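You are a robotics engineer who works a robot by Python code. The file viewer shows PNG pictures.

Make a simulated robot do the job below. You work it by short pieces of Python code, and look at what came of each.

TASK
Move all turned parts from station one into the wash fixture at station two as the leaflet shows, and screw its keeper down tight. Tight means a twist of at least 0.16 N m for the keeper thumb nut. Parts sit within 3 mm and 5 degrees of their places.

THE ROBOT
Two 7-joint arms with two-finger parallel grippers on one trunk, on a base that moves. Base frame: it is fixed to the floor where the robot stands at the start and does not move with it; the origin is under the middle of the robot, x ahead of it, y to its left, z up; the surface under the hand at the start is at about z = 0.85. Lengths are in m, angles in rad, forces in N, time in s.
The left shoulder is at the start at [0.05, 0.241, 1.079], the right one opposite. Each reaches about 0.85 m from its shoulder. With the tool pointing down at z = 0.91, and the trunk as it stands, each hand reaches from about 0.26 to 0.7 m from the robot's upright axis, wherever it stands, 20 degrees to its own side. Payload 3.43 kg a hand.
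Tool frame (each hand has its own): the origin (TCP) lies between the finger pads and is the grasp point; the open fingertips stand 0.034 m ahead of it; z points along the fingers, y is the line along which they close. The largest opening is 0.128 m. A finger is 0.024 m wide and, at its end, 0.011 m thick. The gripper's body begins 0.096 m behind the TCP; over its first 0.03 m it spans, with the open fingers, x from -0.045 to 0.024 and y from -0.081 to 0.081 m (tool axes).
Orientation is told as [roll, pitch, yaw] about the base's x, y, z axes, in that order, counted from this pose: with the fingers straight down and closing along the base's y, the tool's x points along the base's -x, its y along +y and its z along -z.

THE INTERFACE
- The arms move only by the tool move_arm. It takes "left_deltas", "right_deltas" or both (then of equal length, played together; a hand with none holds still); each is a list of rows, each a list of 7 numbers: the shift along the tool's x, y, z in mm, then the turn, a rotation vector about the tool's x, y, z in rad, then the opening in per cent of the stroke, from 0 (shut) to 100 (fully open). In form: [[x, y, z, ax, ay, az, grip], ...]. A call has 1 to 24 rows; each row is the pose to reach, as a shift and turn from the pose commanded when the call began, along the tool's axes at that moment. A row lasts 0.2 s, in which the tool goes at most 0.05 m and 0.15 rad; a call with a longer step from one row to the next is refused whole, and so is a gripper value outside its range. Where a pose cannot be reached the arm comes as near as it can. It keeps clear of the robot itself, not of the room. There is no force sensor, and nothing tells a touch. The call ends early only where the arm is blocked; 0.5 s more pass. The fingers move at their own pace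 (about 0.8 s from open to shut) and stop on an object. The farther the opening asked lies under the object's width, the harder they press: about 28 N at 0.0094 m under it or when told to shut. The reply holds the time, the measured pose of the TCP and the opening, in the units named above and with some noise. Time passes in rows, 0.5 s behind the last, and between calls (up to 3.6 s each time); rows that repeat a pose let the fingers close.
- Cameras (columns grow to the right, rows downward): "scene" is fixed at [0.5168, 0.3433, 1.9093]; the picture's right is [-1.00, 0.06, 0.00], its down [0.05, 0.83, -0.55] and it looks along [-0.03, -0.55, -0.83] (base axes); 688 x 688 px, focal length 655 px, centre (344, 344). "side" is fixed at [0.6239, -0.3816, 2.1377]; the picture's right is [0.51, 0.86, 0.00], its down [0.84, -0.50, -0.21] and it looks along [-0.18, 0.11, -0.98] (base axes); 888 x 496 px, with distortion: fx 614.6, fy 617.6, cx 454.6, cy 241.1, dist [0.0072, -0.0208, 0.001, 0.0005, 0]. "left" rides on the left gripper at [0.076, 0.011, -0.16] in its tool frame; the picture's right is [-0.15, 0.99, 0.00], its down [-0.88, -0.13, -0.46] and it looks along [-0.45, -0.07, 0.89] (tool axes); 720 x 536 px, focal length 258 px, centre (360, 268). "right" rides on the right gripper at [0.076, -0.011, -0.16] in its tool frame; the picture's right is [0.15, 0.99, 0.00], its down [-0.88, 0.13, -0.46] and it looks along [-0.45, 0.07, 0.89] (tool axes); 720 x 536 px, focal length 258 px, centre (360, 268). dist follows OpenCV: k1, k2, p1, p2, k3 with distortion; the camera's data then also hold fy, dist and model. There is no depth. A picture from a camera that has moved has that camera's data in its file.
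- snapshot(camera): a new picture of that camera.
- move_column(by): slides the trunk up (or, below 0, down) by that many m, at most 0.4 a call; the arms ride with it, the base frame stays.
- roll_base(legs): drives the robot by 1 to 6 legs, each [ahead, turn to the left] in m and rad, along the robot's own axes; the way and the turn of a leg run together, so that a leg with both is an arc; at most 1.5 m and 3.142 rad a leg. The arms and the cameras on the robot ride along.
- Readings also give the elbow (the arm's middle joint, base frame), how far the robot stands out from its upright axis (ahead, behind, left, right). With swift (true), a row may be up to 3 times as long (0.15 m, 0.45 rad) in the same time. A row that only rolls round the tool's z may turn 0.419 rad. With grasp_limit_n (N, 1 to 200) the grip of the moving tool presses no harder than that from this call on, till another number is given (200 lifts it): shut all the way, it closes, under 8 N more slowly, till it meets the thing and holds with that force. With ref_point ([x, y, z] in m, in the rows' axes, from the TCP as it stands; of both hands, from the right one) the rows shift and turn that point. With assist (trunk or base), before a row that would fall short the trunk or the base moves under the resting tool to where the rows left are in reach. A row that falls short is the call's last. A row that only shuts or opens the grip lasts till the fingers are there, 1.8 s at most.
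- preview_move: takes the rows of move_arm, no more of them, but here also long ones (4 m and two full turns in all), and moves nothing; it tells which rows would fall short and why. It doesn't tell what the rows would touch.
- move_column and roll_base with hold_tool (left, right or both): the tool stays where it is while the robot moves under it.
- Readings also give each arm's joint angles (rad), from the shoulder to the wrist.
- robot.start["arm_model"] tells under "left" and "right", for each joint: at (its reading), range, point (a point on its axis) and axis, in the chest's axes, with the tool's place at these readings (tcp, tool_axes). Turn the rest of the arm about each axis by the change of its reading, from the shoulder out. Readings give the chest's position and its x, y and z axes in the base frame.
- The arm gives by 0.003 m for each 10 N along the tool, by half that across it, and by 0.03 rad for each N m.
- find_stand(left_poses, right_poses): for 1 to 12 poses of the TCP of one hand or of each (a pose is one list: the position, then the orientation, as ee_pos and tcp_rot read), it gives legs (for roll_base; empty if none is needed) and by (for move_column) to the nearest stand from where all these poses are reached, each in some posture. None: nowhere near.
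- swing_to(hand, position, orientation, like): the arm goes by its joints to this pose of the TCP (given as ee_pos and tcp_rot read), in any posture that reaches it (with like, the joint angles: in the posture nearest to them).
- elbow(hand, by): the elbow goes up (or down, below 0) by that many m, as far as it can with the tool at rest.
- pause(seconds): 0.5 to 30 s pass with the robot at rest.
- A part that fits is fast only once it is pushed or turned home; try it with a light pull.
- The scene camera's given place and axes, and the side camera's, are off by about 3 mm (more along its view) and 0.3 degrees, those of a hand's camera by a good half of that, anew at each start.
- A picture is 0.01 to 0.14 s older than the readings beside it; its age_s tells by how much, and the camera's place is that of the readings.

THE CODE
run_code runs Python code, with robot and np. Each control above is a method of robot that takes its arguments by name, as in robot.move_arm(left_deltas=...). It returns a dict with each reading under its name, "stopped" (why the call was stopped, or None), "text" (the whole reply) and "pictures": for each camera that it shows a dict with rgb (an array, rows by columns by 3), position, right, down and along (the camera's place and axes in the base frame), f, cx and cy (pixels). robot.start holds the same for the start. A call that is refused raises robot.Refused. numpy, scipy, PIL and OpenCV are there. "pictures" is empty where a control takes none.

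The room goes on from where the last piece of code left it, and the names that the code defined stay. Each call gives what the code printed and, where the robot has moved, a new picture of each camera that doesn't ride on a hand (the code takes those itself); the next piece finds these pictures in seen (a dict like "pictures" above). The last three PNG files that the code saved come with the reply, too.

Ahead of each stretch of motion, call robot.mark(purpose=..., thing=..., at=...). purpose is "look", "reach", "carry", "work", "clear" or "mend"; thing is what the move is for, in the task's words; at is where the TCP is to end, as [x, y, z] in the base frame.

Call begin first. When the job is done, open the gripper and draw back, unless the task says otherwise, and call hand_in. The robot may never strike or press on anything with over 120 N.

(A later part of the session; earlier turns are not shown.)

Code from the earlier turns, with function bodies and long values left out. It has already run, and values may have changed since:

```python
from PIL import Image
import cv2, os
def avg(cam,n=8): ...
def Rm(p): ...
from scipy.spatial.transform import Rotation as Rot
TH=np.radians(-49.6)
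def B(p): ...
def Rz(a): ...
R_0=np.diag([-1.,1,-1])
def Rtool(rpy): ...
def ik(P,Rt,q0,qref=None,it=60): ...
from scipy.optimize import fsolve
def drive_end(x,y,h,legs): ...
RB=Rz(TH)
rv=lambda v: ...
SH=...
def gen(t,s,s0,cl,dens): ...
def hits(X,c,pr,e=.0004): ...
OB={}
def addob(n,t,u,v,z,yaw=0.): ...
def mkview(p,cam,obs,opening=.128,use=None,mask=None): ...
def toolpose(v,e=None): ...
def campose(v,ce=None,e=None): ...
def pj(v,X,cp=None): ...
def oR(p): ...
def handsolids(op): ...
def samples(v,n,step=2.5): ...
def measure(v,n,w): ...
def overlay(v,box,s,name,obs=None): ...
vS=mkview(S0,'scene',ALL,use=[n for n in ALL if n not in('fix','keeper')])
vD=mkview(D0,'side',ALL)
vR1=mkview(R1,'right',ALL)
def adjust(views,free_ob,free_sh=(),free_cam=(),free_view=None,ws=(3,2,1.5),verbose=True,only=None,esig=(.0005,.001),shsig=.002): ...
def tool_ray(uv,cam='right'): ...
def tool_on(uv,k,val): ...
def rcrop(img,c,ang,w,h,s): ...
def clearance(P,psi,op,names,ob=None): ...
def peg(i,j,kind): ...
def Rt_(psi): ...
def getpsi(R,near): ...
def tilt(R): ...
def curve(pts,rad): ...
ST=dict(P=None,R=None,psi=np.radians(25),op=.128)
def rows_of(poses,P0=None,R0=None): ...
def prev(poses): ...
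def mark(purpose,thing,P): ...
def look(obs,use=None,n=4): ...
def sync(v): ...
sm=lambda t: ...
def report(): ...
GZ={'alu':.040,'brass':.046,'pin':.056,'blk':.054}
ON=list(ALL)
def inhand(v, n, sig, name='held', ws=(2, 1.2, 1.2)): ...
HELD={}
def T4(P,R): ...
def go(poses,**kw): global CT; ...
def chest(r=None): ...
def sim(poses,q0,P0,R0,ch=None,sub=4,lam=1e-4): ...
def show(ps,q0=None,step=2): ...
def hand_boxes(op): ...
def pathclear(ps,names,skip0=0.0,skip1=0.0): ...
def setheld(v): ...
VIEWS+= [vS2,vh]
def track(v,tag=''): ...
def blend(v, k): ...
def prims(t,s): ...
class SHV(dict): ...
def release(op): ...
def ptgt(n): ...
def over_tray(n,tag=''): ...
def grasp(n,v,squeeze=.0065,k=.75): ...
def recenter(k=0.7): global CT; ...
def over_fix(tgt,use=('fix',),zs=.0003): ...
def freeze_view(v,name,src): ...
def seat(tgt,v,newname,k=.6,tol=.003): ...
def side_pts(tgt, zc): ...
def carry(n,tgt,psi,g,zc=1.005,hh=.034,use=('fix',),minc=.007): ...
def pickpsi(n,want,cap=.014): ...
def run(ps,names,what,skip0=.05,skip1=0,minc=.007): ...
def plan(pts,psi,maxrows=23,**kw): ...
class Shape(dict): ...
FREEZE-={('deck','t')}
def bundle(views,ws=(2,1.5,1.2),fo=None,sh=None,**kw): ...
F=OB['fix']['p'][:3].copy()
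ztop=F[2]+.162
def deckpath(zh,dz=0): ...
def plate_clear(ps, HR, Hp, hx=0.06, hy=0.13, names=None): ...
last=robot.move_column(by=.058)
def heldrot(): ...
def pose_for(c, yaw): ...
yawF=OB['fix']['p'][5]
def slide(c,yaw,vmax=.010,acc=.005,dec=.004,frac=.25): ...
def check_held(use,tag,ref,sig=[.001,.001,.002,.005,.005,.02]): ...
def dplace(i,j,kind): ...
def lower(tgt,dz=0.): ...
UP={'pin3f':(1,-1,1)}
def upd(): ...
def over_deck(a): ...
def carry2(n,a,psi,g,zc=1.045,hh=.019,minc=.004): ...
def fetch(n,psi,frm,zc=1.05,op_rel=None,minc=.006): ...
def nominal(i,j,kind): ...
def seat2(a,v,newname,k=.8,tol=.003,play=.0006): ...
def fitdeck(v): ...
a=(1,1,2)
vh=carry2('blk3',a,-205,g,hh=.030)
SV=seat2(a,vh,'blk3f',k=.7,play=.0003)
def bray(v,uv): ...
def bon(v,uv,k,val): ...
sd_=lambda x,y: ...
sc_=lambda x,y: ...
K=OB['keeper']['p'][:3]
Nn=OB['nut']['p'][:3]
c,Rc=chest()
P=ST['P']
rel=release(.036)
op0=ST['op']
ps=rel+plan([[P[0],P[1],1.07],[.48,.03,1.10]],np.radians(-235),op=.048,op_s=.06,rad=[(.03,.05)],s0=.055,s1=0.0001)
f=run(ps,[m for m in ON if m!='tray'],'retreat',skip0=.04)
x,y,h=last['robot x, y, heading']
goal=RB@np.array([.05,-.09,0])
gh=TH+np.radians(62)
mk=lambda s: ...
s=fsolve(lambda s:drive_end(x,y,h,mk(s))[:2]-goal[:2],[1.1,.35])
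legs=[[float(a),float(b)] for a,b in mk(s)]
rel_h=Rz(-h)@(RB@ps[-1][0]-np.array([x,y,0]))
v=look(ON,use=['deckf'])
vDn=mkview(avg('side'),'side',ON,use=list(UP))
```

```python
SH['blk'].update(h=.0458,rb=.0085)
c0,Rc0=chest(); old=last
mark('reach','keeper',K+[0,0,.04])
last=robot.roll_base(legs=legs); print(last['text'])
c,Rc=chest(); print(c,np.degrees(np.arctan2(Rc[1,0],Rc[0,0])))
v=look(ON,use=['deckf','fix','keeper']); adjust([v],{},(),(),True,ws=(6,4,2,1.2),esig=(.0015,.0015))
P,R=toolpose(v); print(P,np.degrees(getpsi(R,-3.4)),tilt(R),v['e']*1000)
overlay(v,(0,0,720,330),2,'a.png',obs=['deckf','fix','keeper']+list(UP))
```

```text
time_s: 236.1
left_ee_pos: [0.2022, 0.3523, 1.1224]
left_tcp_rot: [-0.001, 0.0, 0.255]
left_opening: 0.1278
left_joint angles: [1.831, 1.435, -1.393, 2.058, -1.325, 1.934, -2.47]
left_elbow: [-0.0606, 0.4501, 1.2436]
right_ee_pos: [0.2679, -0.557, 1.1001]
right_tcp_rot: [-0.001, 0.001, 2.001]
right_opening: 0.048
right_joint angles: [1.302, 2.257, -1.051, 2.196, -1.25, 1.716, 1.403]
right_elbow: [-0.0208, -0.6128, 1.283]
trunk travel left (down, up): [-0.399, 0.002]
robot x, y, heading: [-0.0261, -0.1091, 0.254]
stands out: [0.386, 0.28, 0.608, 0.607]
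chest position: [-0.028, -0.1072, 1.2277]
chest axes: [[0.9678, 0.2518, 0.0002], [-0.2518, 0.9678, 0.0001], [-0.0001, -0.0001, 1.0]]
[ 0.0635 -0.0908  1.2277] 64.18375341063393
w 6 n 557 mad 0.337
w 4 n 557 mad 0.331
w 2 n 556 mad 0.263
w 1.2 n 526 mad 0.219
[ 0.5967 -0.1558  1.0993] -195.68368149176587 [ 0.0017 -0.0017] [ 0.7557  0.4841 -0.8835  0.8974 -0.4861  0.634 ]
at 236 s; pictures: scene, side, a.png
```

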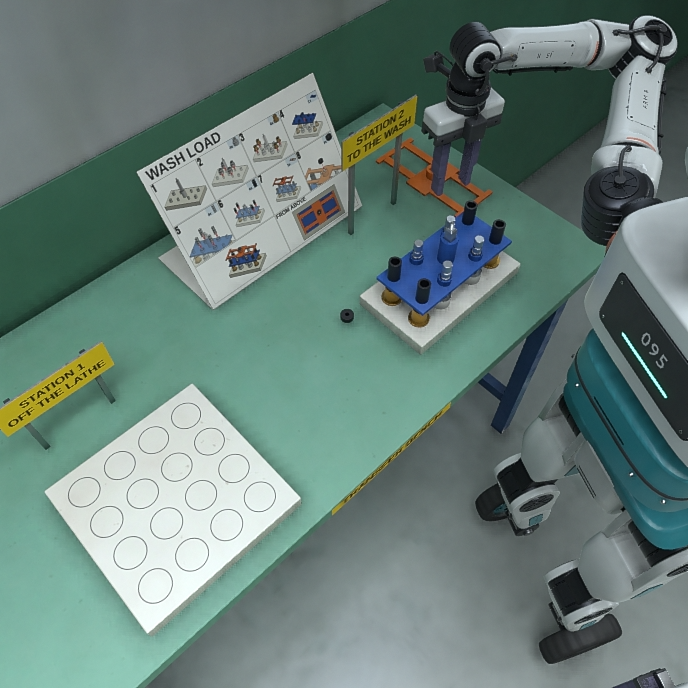

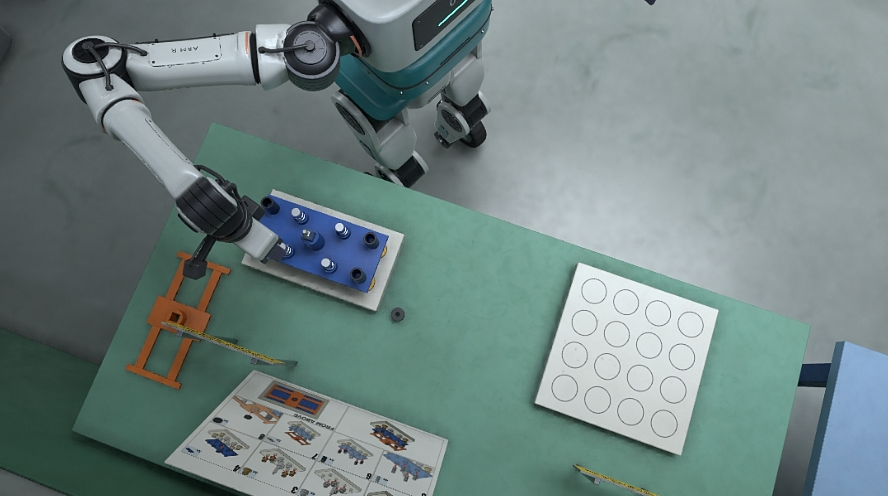

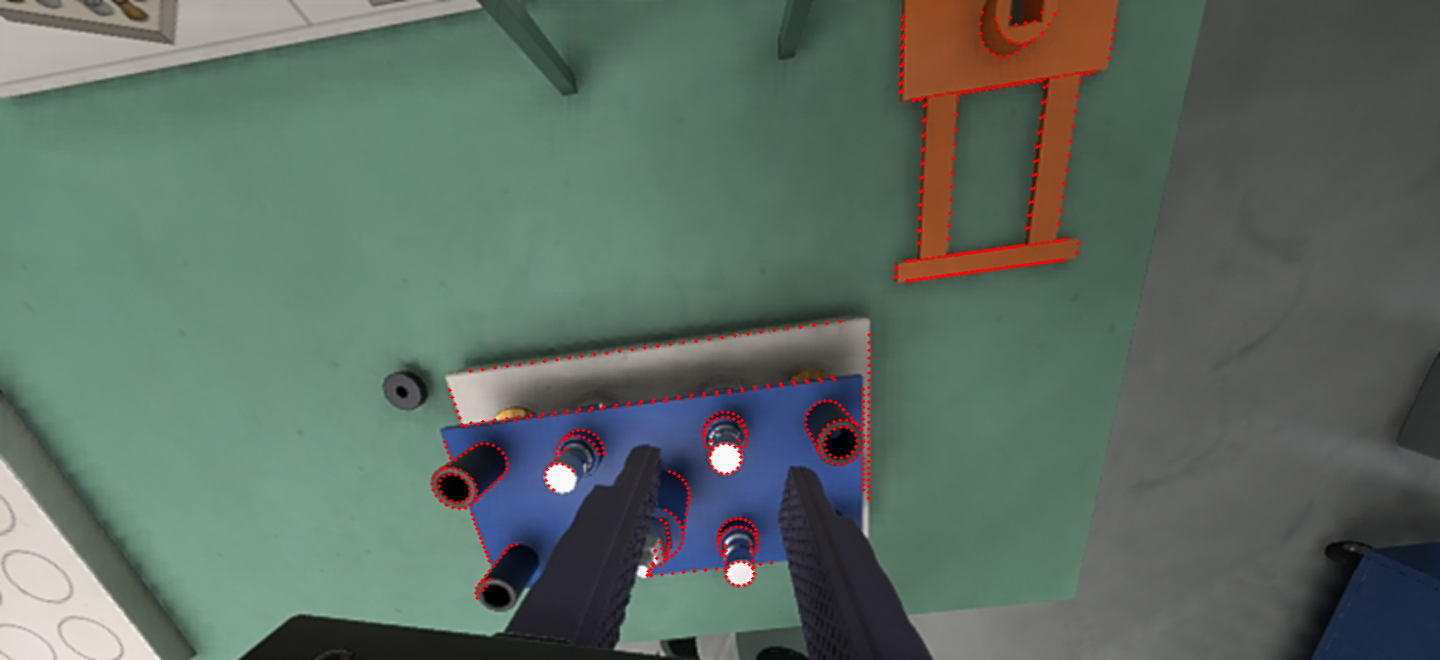

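```python
ST.update(P=P,R=R,psi=getpsi(R,-3.4)); CT=T4(P,R)
SH['post']=Shape(dict(r=.008,h=.27).items()); SH['board']=Shape(dict(r=.008).items())
_p3=prims
def prims(t,s):
    if t=='post': return [('cyl',0,0,s['r'],0,s['h'],'')]
    return _p3(t,s)
for i,vv in enumerate(np.linspace(-.252,-.057,12)): OB['sign%d'%i]=dict(t='post',p=np.array([.78,vv,.853,0,0,0]))
del SH['board']; SIGN=['sign%d'%i for i in range(12)]
psk=OB['keeper']['p'][5]-2*np.pi
ps=plan([[.64,-.335,1.06],[K[0],K[1],.99],[K[0],K[1],.935]],psk,op=.048,rad=[.10,(.06,.03)],s0=0,s1=.16,vmax=.04)
show(ps); f=run(ps,[m for m in ON if m!='tray']+SIGN,'to keeper',skip0=0,minc=.02)
f(); v=look(ON,use=['keeper']); adjust([v],{},(),(),True,ws=(4,2),esig=(.001,.001)); VIEWS.append(v); track(v,'hover keeper')
overlay(v,(60,60,660,330),2.4,'a.png',obs=['keeper'])
```

```text
1 [ 0.599 -0.167  1.097] [ 1.31  2.29 -1.08  2.19 -1.26  1.71  1.39] 0.0 [ 0.44 -0.42  1.29]
3 [ 0.609 -0.206  1.088] [ 1.32  2.39 -1.15  2.15 -1.28  1.67  1.49] 0.0 [ 0.42 -0.43  1.29]
5 [ 0.618 -0.244  1.08 ] [ 1.32  2.47 -1.22  2.09 -1.31  1.63  1.62] 0.0 [ 0.39 -0.44  1.29]
7 [ 0.631 -0.281  1.07 ] [ 1.32  2.52 -1.29  2.01 -1.33  1.6   1.76] 0.0 [ 0.38 -0.44  1.29]
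9 [ 0.651 -0.312  1.057] [ 1.31  2.51 -1.36  1.89 -1.36  1.55  1.91] 0.0 [ 0.38 -0.44  1.29]
11 [ 0.698 -0.339  1.031] [ 1.31  2.4  -1.45  1.67 -1.39  1.5   1.97] 0.0 [ 0.41 -0.44  1.28]
13 [ 0.763 -0.345  0.991] [ 1.34  2.19 -1.55  1.35 -1.41  1.43  1.86] 0.0 [ 0.47 -0.41  1.26]
15 [ 0.779 -0.347  0.944] [ 1.4   2.11 -1.71  1.26 -1.39  1.33  1.82] 0.0 [ 0.49 -0.4   1.25]
16 [ 0.779 -0.347  0.935] [ 1.41  2.1  -1.74  1.25 -1.39  1.3   1.82] 0.0 [ 0.49 -0.4   1.25]
to keeper rows 16 {} clear (np.float64(0.0275), 'keeper', array([ 0.779, -0.347,  0.935])) every row is in reach
t=239.6 rows=16 stop=None at=[ 0.7791 -0.3477  0.9356] err_mm=[ 0.5 -1.1  0.6] open=0.048 q=[1.398, 2.098, -1.742, 1.243, -1.381, 1.3, 1.806] elbow=[ 0.49 -0.4   1.25]
w 4 n 467 mad 0.245
w 2 n 461 mad 0.229
track hover keeper [ 1.21 -1.55 -0.  ] [0.1 1.6] 2.6 e [ 0.1 -1.2 -0.6 -0.2  0.2 -0.1]
at 240 s; pictures: scene, side, a.png
```

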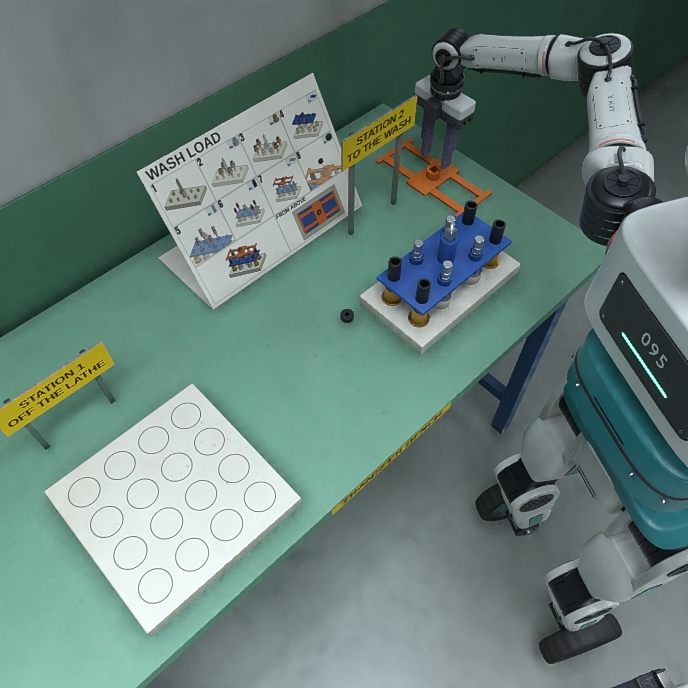

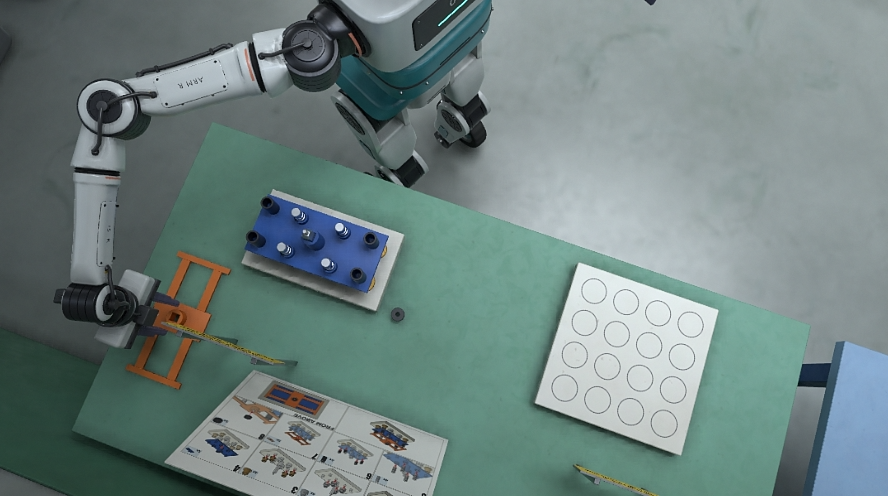

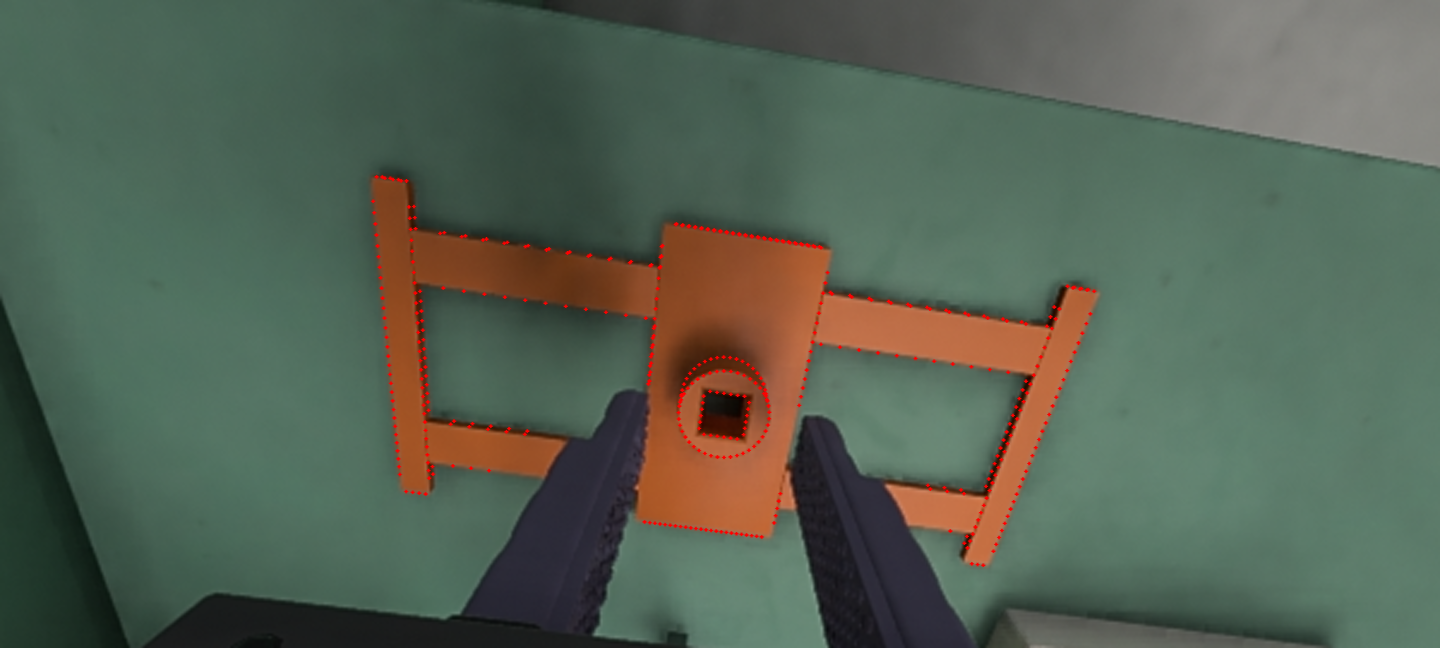

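```python
FREEZE.discard(('keeper','t'))
OB['keeper']['p'][2]=.8505; SH['keeper'].update(t=.006,hh=.026)
kv=[q for q in VIEWS if 'keeper' in q['use']]
Ms,sd=adjust(kv,{'keeper':[.002,.002,.002,0,0,.01]},('keeper',),(),[v],ws=(2,1.5,1.2,1.0),shsig=.001,only=['keeper'],esig=(.0008,.001))
print([(m['v']['cam'],len(m['r']),np.median(np.abs(m['r'])).round(2)) for m in Ms]); print(OB['keeper']['p'],{k:round(float(x)*1000,1) for k,x in SH['keeper'].items()},v['e']*1000)
overlay(v,(200,120,530,310),4.3,'a.png',obs=['keeper'])
```

```text
w 2 n 1717 mad 0.138
w 1.5 n 1756 mad 0.137
w 1.2 n 1746 mad 0.133
w 1.0 n 1747 mad 0.134
[('scene', 321, np.float64(0.11)), ('side', 379, np.float64(0.13)), ('right', 375, np.float64(0.15)), ('right', 212, np.float64(0.12)), ('right', 460, np.float64(0.16))]
[ 0.7785 -0.3464  0.8505  0.      0.      1.5636] {'hu': 60.0, 'hv': 130.0, 't': 5.1, 'cv': 29.9, 'a0': 26.9, 'a1': 45.1, 'e': 12.0, 'rh': 16.8, 'hh': 24.3, 'sq': 8.4} [-0.0467 -0.6844 -0.5056 -0.3156 -0.1443 -0.1449]
at 240 s; pictures: a.png
```

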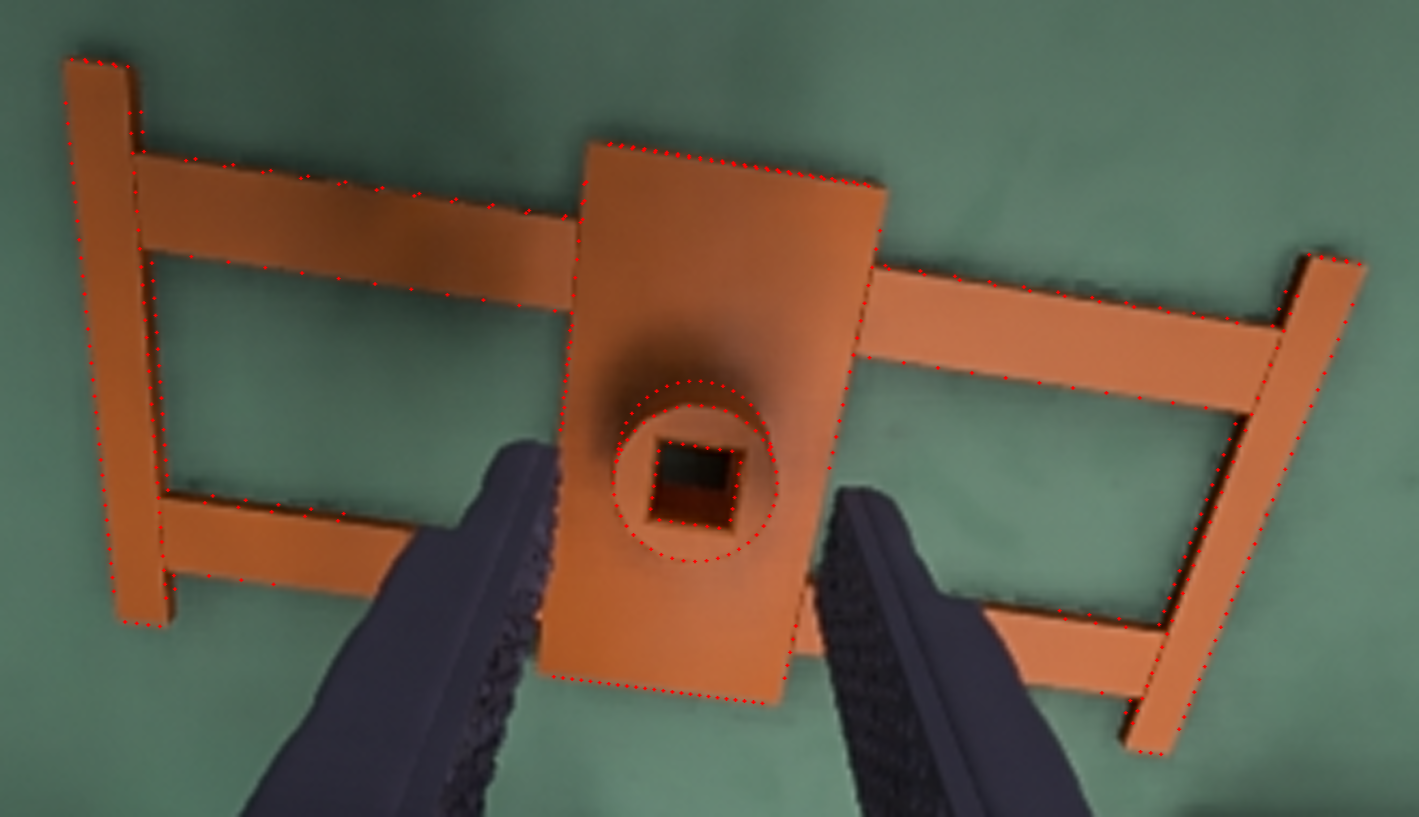

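```python
K=OB['keeper']['p'][:3].copy(); GZ['keeper']=.0428
blend(v,.8); P=K+[0,0,GZ['keeper']]; mid=P.copy(); mid[2]=ST['P'][2]-.3*(ST['P'][2]-P[2])
ps=plan([mid,P],psk,rad=.01,dec=.006); ps.append((ps[-1][0],ps[-1][1],.022,ps[-1][3]))
r=go(ps)
g=look(ON,use=['keeper']); adjust([g],{},(),(),True,ws=(3,2,1.2),esig=(.001,.0015)); track(g,'grasp keeper')
OB['held']=dict(t='keeper',p=OB['keeper']['p'].copy()); inhand(g,'keeper',[.002,.002,0,0,0,.03])
def heldrot(): return np.round(Rot.from_matrix(HELD['R']@R_0.T).as_rotvec(),4)
print(heldrot()); assert abs(r['right_opening']-.0336)<.003
ON.remove('keeper'); blend(g,.5); P=ST['P']
Pf,Rf=pose_for(np.array([F[0],F[1],ztop+.007]),yawF+np.pi); psf=getpsi(Rf,-np.pi); print(Pf,np.degrees(psf),tilt(Rf)); zh=Pf[2]
ps=plan([[P[0],P[1],P[2]+.05],[.655,-.335,zh+.004],[.60,-.22,zh+.008],[Pf[0],Pf[1],zh+.007],Pf],psf,rad=[(.025,.04),(.06,.04),.05,(.02,.006)],s0=.20,s1=.02,vmax=.042,acc=.01,dec=.007,tl=tilt(Rf))
def plate_gap(ps):
    pts=[(np.array([.78,vv,z]),'sign') for vv in np.linspace(-.258,-.05,22) for z in(1.046,1.07,1.1,1.12)]+[(np.array([.783,-.215,z]),'leg') for z in np.arange(.85,1.05,.01)]
    pts+=[(F+[0,0,z],'post') for z in(.12,.14,.162)]+[(OB[n]['p'][:3]+[0,0,.048],n) for n in UP]+[(F+[a*.085,-.15,0],'fix') for a in(-1,0,1)]
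    out=[]
    for P,R,_,_ in ps:
        c=P+R@HELD['p']; Rw=R@HELD['R']; best=(1,)
        for X,nm in pts:
            l=Rw.T@(X-c); d=np.linalg.norm([max(abs(l[0])-.06,0),max(abs(l[1])-.13,0),max(-l[2],l[2]-.006,0)])
            best=min(best,(round(float(d),3),nm))
        out.append(best)
    return out
print(plate_gap(ps)); show(ps); f=run(ps,SIGN,'carry keeper',skip0=0,minc=.02)
```

```text
t=241.5 rows=5 stop=None at=[ 0.7779 -0.3476  0.8936] err_mm=[-0.6 -1.2  0.3] open=0.0328 q=[1.473, 2.066, -1.902, 1.218, -1.374, 1.197, 1.81] elbow=[ 0.5  -0.39  1.24]
w 3 n 456 mad 0.223
w 2 n 455 mad 0.196
w 1.2 n 447 mad 0.184
track grasp keeper [ 0.94 -0.58  0.25] [-1.3  0.5] -3.3 e [ 1.  -0.1 -0.2  0.2  0.6 -1.6]
in hand mm [ 0.21  0.2  42.94] axis [ 0.0013 -0.0005 -1.    ] n 444 mad 0.18 sd [0.04, 0.04, 0.52]
[-0.0005 -0.0013 -0.006 ]
[ 0.5471 -0.1104  1.0908] -180.63978297675277 [ 0.0005 -0.0013]
[(0.033, 'fix'), (0.03, 'fix'), (0.034, 'fix'), (0.057, 'fix'), (0.067, 'leg'), (0.051, 'sign'), (0.021, 'sign'), (0.001, 'sign'), (0.016, 'sign'), (0.018, 'sign'), (0.015, 'sign'), (0.027, 'sign'), (0.042, 'sign'), (0.045, 'post'), (0.022, 'post'), (0.015, 'post'), (0.014, 'post'), (0.014, 'post'), (0.014, 'post'), (0.012, 'post'), (0.007, 'post')]
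1 [ 0.778 -0.346  0.901] [ 1.46  2.07 -1.88  1.23 -1.38  1.21  1.82] 0.0 [ 0.5  -0.39  1.24]
3 [ 0.772 -0.345  0.944] [ 1.4   2.13 -1.72  1.3  -1.4   1.32  1.84] 0.0 [ 0.49 -0.4   1.25]
5 [ 0.727 -0.341  1.006] [ 1.33  2.3  -1.52  1.54 -1.41  1.44  1.93] 0.0 [ 0.44 -0.43  1.28]
7 [ 0.676 -0.335  1.068] [ 1.28  2.47 -1.35  1.75 -1.34  1.57  1.99] 0.0 [ 0.39 -0.44  1.3 ]
9 [ 0.645 -0.311  1.094] [ 1.29  2.53 -1.25  1.89 -1.31  1.64  1.81] 0.0 [ 0.38 -0.44  1.3 ]
11 [ 0.626 -0.274  1.097] [ 1.31  2.51 -1.2   2.01 -1.29  1.66  1.68] 0.0 [ 0.38 -0.44  1.3 ]
13 [ 0.608 -0.236  1.098] [ 1.32  2.47 -1.16  2.12 -1.27  1.68  1.56] 0.0 [ 0.39 -0.44  1.29]
15 [ 0.59  -0.199  1.098] [ 1.33  2.41 -1.11  2.21 -1.25  1.7   1.44] 0.0 [ 0.41 -0.44  1.29]
17 [ 0.572 -0.161  1.098] [ 1.33  2.31 -1.06  2.29 -1.23  1.71  1.34] 0.0 [ 0.44 -0.43  1.29]
19 [ 0.554 -0.124  1.098] [ 1.31  2.19 -1.    2.35 -1.21  1.72  1.36] 0.0 [ 0.47 -0.41  1.28]
21 [ 0.547 -0.11   1.091] [ 1.29  2.15 -0.99  2.37 -1.22  1.69  1.42] 0.0 [ 0.48 -0.4   1.28]
carry keeper rows 21 {} clear (np.float64(0.0356), 'sign0', array([ 0.708, -0.34 ,  1.029])) every row is in reach
at 242 s; pictures: scene, side
```

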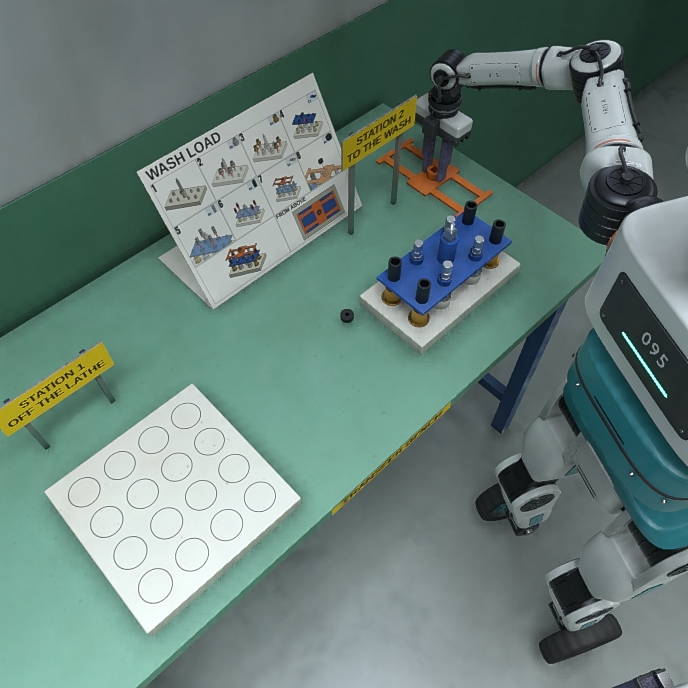

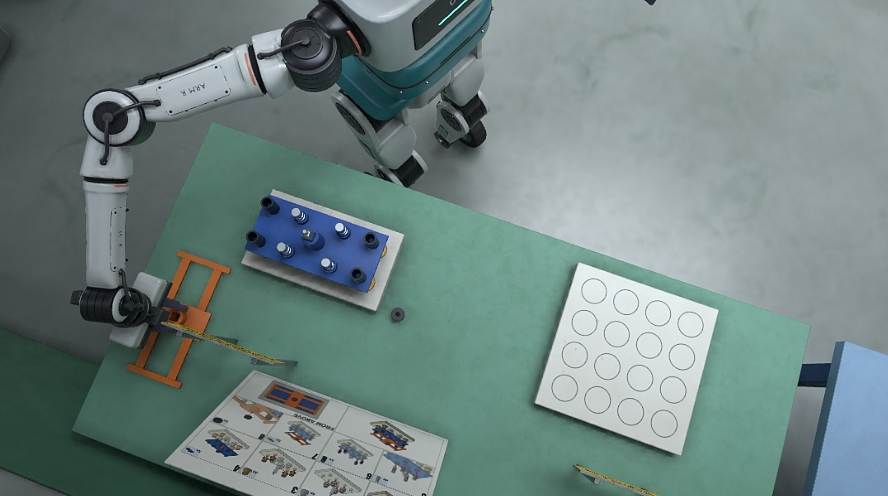

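```python
for w2,w3,s0 in[([.625,-.33,zh-.01],[.575,-.21,zh+.008],.235),([.635,-.325,zh-.02],[.575,-.23,zh+.008],.235),([.615,-.33,zh],[.57,-.21,zh+.008],.25)]:
    ps=plan([[P[0],P[1],P[2]+.05],w2,w3,[Pf[0],Pf[1],zh+.007],Pf],psf,rad=[(.025,.04),(.05,.04),.04,(.02,.006)],s0=s0,s1=.02,vmax=.042,acc=.01,dec=.007,tl=tilt(Rf))
    print(plate_gap(ps)); prev(ps); print(max(x[0][1] for x in sim(ps,last['right_joint angles'],ST['P'],ST['R'])))
```

```text
[(0.033, 'fix'), (0.03, 'fix'), (0.033, 'fix'), (0.052, 'fix'), (0.065, 'leg'), (0.059, 'blk0f'), (0.038, 'sign'), (0.023, 'sign'), (0.039, 'sign'), (0.043, 'sign'), (0.039, 'sign'), (0.042, 'sign'), (0.053, 'sign'), (0.046, 'post'), (0.025, 'post'), (0.014, 'post'), (0.015, 'post'), (0.015, 'post'), (0.014, 'post'), (0.014, 'post'), (0.012, 'post'), (0.007, 'post')]
preview 22 every row is in reach
2.5654892002460894
[(0.033, 'fix'), (0.029, 'fix'), (0.034, 'fix'), (0.056, 'fix'), (0.062, 'leg'), (0.054, 'blk0f'), (0.028, 'sign'), (0.03, 'sign'), (0.04, 'sign'), (0.041, 'sign'), (0.042, 'sign'), (0.053, 'sign'), (0.05, 'post'), (0.027, 'post'), (0.015, 'post'), (0.015, 'post'), (0.014, 'post'), (0.014, 'post'), (0.014, 'post'), (0.012, 'post'), (0.007, 'post')]
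preview 21 every row is in reach
2.565524376934914
[(0.033, 'fix'), (0.03, 'fix'), (0.034, 'fix'), (0.054, 'fix'), (0.066, 'leg'), (0.059, 'blk0f'), (0.035, 'sign'), (0.025, 'sign'), (0.046, 'sign'), (0.052, 'sign'), (0.048, 'sign'), (0.049, 'sign'), (0.058, 'sign'), (0.045, 'post'), (0.024, 'post'), (0.015, 'post'), (0.015, 'post'), (0.015, 'post'), (0.014, 'post'), (0.014, 'post'), (0.012, 'post'), (0.007, 'post')]
preview 22 every row is in reach
2.56563
at 242 s; pictures: scene, side
```

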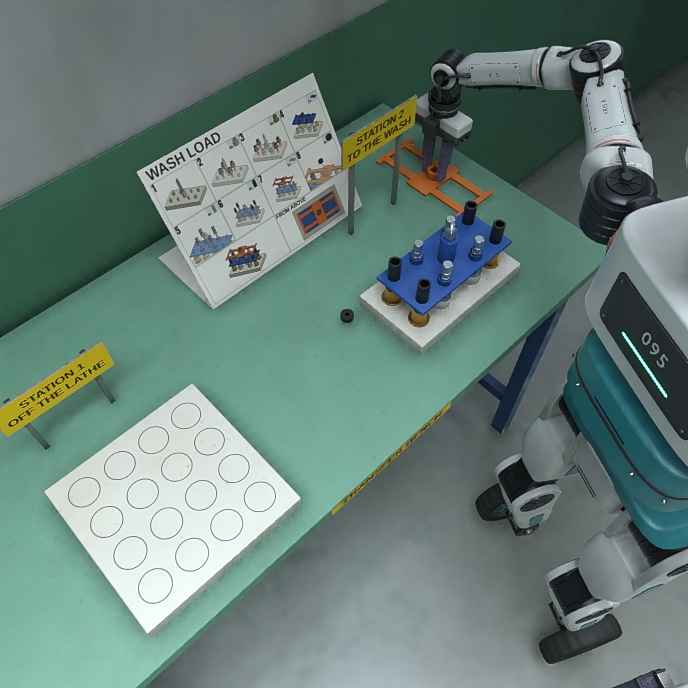

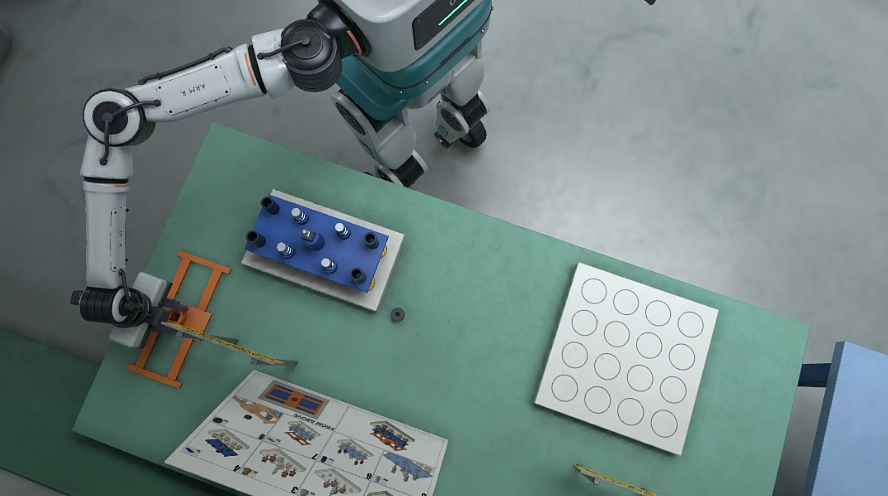

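```python
ps=plan([[P[0],P[1],P[2]+.05],[.63,-.332,zh-.03],[.572,-.235,zh+.009],[Pf[0],Pf[1],zh+.007],Pf],psf,rad=[(.025,.04),(.05,.04),.04,(.02,.006)],s0=.232,s1=.02,vmax=.04,acc=.01,dec=.007,tl=tilt(Rf))
gp=plate_gap(ps); print(gp); assert min(x[0] for x in gp if x[1]!='post')>.025
f=run(ps,SIGN,'carry keeper',skip0=0,minc=.02)
mark('carry','keeper',F+[0,0,.1215+.043]); f()
USE=['deckf','fix']+list(UP)
vh,d=check_held(USE,'keeper over post',np.r_[F[0],F[1],ztop,0,0,yawF],sig=[.002,.002,.001,.02,.02,.03])
overlay(vh,(60,60,660,330),2.4,'a.png',obs=['held']+USE)
```

```text
[(0.033, 'fix'), (0.03, 'fix'), (0.033, 'fix'), (0.051, 'fix'), (0.066, 'leg'), (0.06, 'blk0f'), (0.047, 'sign'), (0.031, 'sign'), (0.043, 'sign'), (0.047, 'blk0f'), (0.045, 'sign'), (0.05, 'sign'), (0.06, 'blk0f'), (0.043, 'post'), (0.022, 'post'), (0.015, 'post'), (0.015, 'post'), (0.015, 'post'), (0.015, 'post'), (0.014, 'post'), (0.012, 'post'), (0.007, 'post')]
carry keeper rows 22 {} clear (np.float64(0.0341), 'sign0', array([ 0.695, -0.338,  1.01 ])) every row is in reach
t=246.3 rows=22 stop=None at=[ 0.5463 -0.1114  1.0927] err_mm=[-0.8 -1.   1.9] open=0.0328 q=[1.281, 2.155, -0.969, 2.365, -1.199, 1.702, 1.414] elbow=[ 0.48 -0.4   1.28]
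in hand mm [ 0.33  0.1  42.87] axis [ 0.0042 -0.0011 -1.    ] n 458 mad 0.22 sd [0.04, 0.07, 0.07, 1.06, 1.78, 0.58]
[-0.0011 -0.0042 -0.0072]
track keeper over post [0.3  0.55 1.31] [-1.   4.8] -1.9 e [-0.6 -0.1 -0.5  0.   1.   0. ]
keeper over post held - ref [-0.67  0.41  8.35 -0.86  7.4   0.91]
at 246 s; pictures: scene, side, a.png
```

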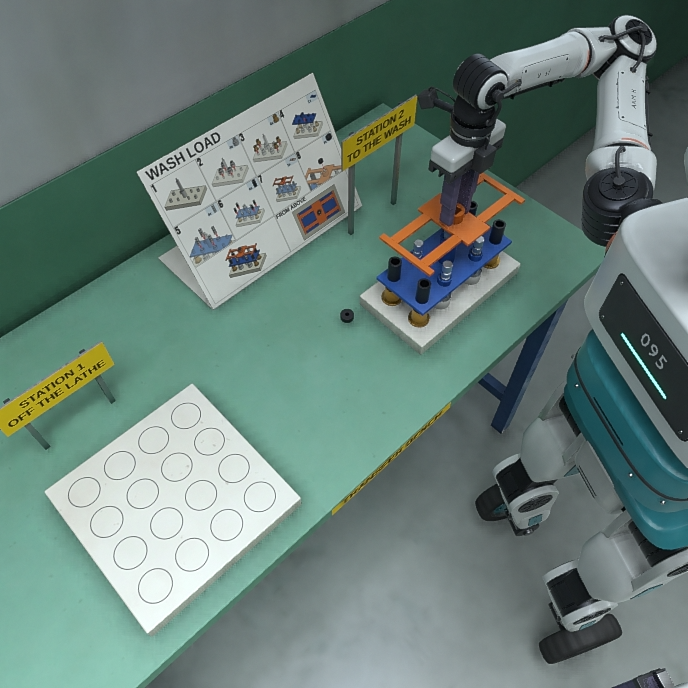

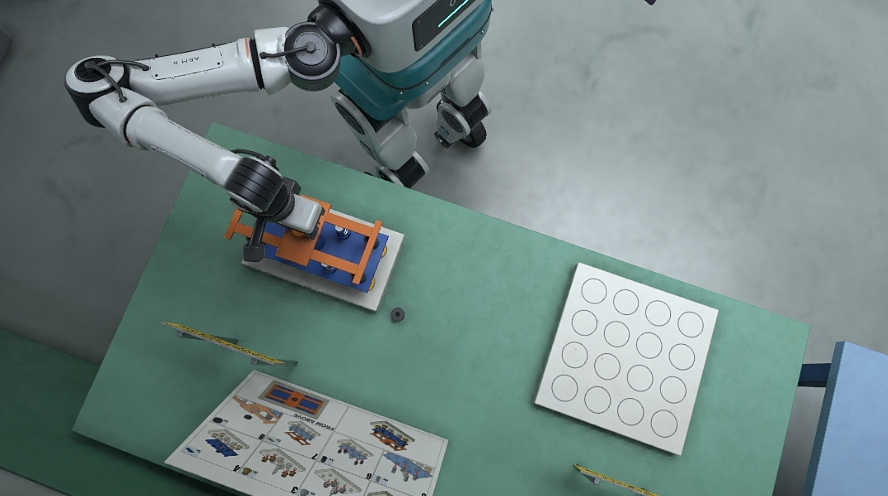

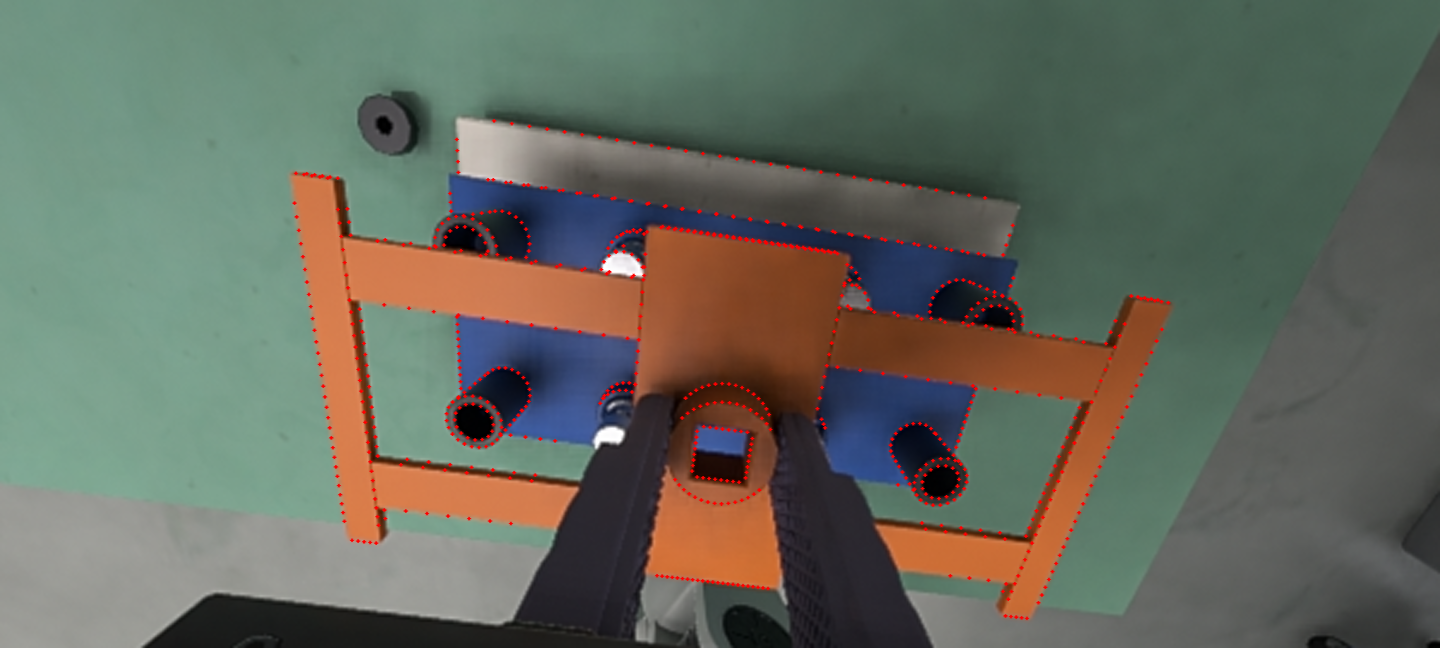

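```python
blend(vh,.7)
ps=slide([F[0],F[1],F[2]+.1213],yawF+np.pi,vmax=.009); print(len(ps),np.degrees(ps[-1][3]))
go(ps)
v1,d=check_held(USE,'keeper home',np.r_[F[0],F[1],F[2]+.1215,0,0,yawF],sig=[.002,.002,.002,.02,.02,.03])
overlay(v1,(60,60,660,330),2.4,'a.png',obs=['held']+USE)
```

```text
7 -180.7049427445748
t=247.9 rows=7 stop=None at=[ 0.5463 -0.1113  1.0444] err_mm=[-0.5 -0.8  1.4] open=0.0328 q=[1.251, 2.189, -1.145, 2.424, -1.339, 1.534, 1.403] elbow=[ 0.47 -0.4   1.29]
in hand mm [ 0.37  0.12 42.87] axis [ 0.0031 -0.0009 -1.    ] n 452 mad 0.21 sd [0.04, 0.07, 0.07, 1.07, 1.77, 0.59]
[-0.0009 -0.0031 -0.0072]
track keeper home [0.12 0.1  2.47] [-0.9 -1.3] -0.1 e [-0.3  0.6 -0.5 -0.2  1.1 -0.4]
keeper home held - ref [ 0.3  -0.28  1.36  0.   -5.71  1.28]
at 248 s; pictures: scene, side, a.png
```

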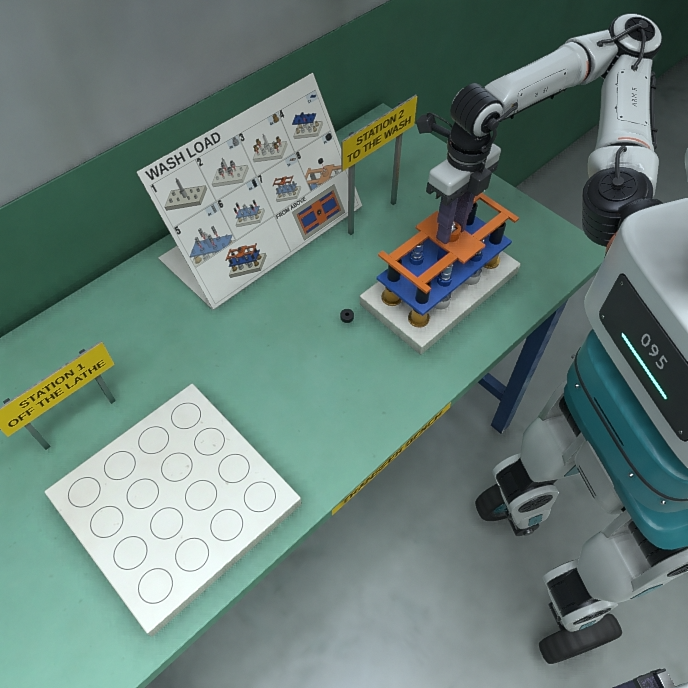

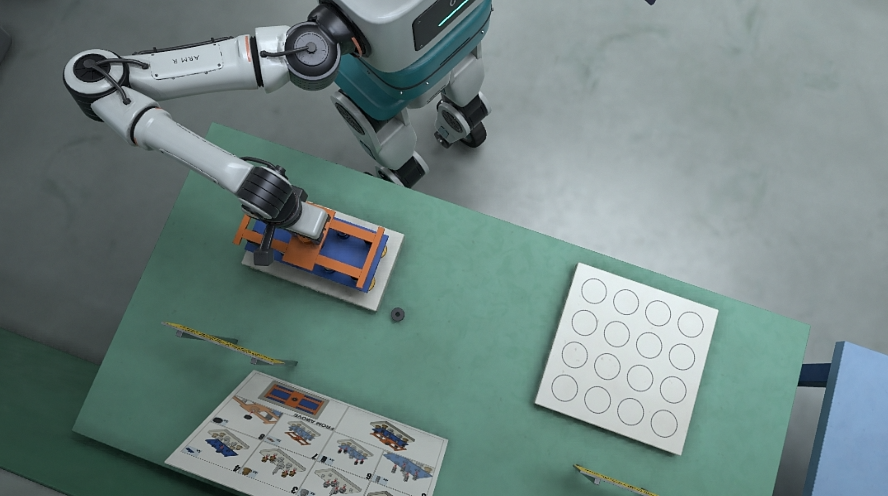

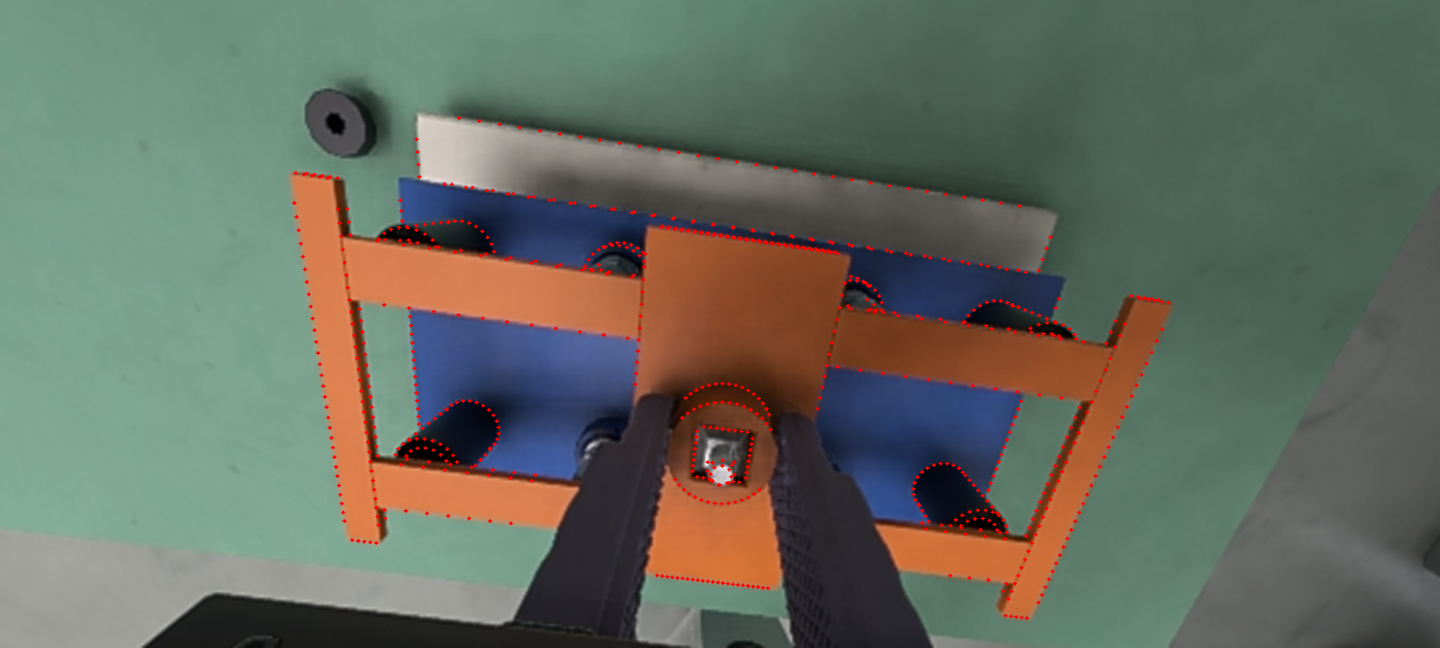

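```python
OB['keeperf']=dict(t='keeper',p=np.r_[F[0],F[1],F[2]+.122,0,0,yawF]); ON.append('keeperf')
EDGE=[]
for i,uu in enumerate(np.linspace(-.054,.054,10)):
    OB['kb%d'%i]=dict(t='post',p=np.array([F[0]+uu,F[1]+.122,1.007-.27,0,0,0])); EDGE.append('kb%d'%i)
blend(v1,.3); P=ST['P']; rel=release(.046); op0=ST['op']; ST['op']=.046
ps=rel+plan([[P[0],P[1],1.095],[Nn[0],Nn[1]+.008,1.09],[Nn[0],Nn[1]+.004,.97],[Nn[0],Nn[1],.925]],np.radians(-90),op=.042,op_s=.1,rad=[(.012,.04),(.035,.05),.02],s0=.05,s1=.13,vmax=.042); ST['op']=op0
show(ps,step=3); f=run(ps,[m for m in ON if m!='tray']+EDGE+SIGN,'to nut',skip0=.045,minc=.005)
mark('reach','keeper thumb nut',Nn+[0,0,.037]); f()
v=look(ON,use=['nut','fix']); adjust([v],{},(),(),True,ws=(4,2),esig=(.001,.001)); track(v,'hover nut')
overlay(v,(280,160,440,300),6,'a.png',obs=['nut','fix'])
h5=[q for q in VIEWS if 'h5' in q['obs']][0]
ims=[]
for q in [vR1,VIEWS[7],VIEWS[8]]:
    c=pj(q,Nn+[0,0,.008])[0].astype(int); x0=max(c[0]-30,0)
    if 0<c[0]<700 and 30<c[1]<500: ims.append(cv2.resize(np.clip(q['img'][c[1]-25:c[1]+25,x0:x0+60]*1.8,0,255).astype(np.uint8),None,fx=9,fy=9,interpolation=cv2.INTER_CUBIC))
Image.fromarray(np.hstack(ims)).save('b.png')
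```

```text
1 [ 0.547 -0.111  1.043] [ 1.25  2.18 -1.15  2.43 -1.34  1.53  1.41] 0.0 [ 0.47 -0.4   1.29]
4 [ 0.556 -0.087  1.094] [ 1.24  2.04 -0.92  2.32 -1.23  1.72  1.41] 0.0 [ 0.51 -0.38  1.28]
7 [ 0.575 -0.037  1.093] [ 1.2   1.81 -0.87  2.2  -1.3   1.79  1.1 ] 0.0 [ 0.56 -0.33  1.26]
10 [0.594 0.012 1.092] [ 1.19  1.58 -0.84  2.06 -1.4   1.88  0.74] 0.0 [ 0.59 -0.27  1.23]
13 [0.612 0.061 1.09 ] [ 1.22  1.38 -0.84  1.89 -1.51  1.95  0.33] 0.0 [ 0.61 -0.22  1.21]
16 [0.623 0.087 1.022] [ 1.1   1.34 -0.92  1.84 -1.62  1.78  0.01] 0.0 [ 0.61 -0.21  1.2 ]
19 [0.623 0.082 0.934] [ 0.93  1.36 -1.02  1.84 -1.71  1.53  0.  ] 0.0 [ 0.6  -0.22  1.19]
20 [0.623 0.081 0.925] [ 0.91  1.36 -1.03  1.84 -1.72  1.5  -0.  ] 0.0 [ 0.6  -0.22  1.18]
to nut rows 20 {} clear (np.float64(0.0144), 'fix', array([ 0.551, -0.099,  1.087])) every row is in reach
t=252.8 rows=20 stop=None at=[0.624  0.0786 0.9248] err_mm=[ 0.9 -2.8 -0.2] open=0.0419 q=[0.881, 1.361, -1.007, 1.84, -1.728, 1.499, -0.003] elbow=[ 0.6  -0.22  1.19]
w 4 n 93 mad 0.385
w 2 n 92 mad 0.387
track hover nut [ 0.55 -0.67  1.05] [-3.6  0.2] -1.7 e [ 0.8 -0.6  0.2  0.1  0.   0.7]
at 253 s; pictures: scene, side, a.png, b.png
```

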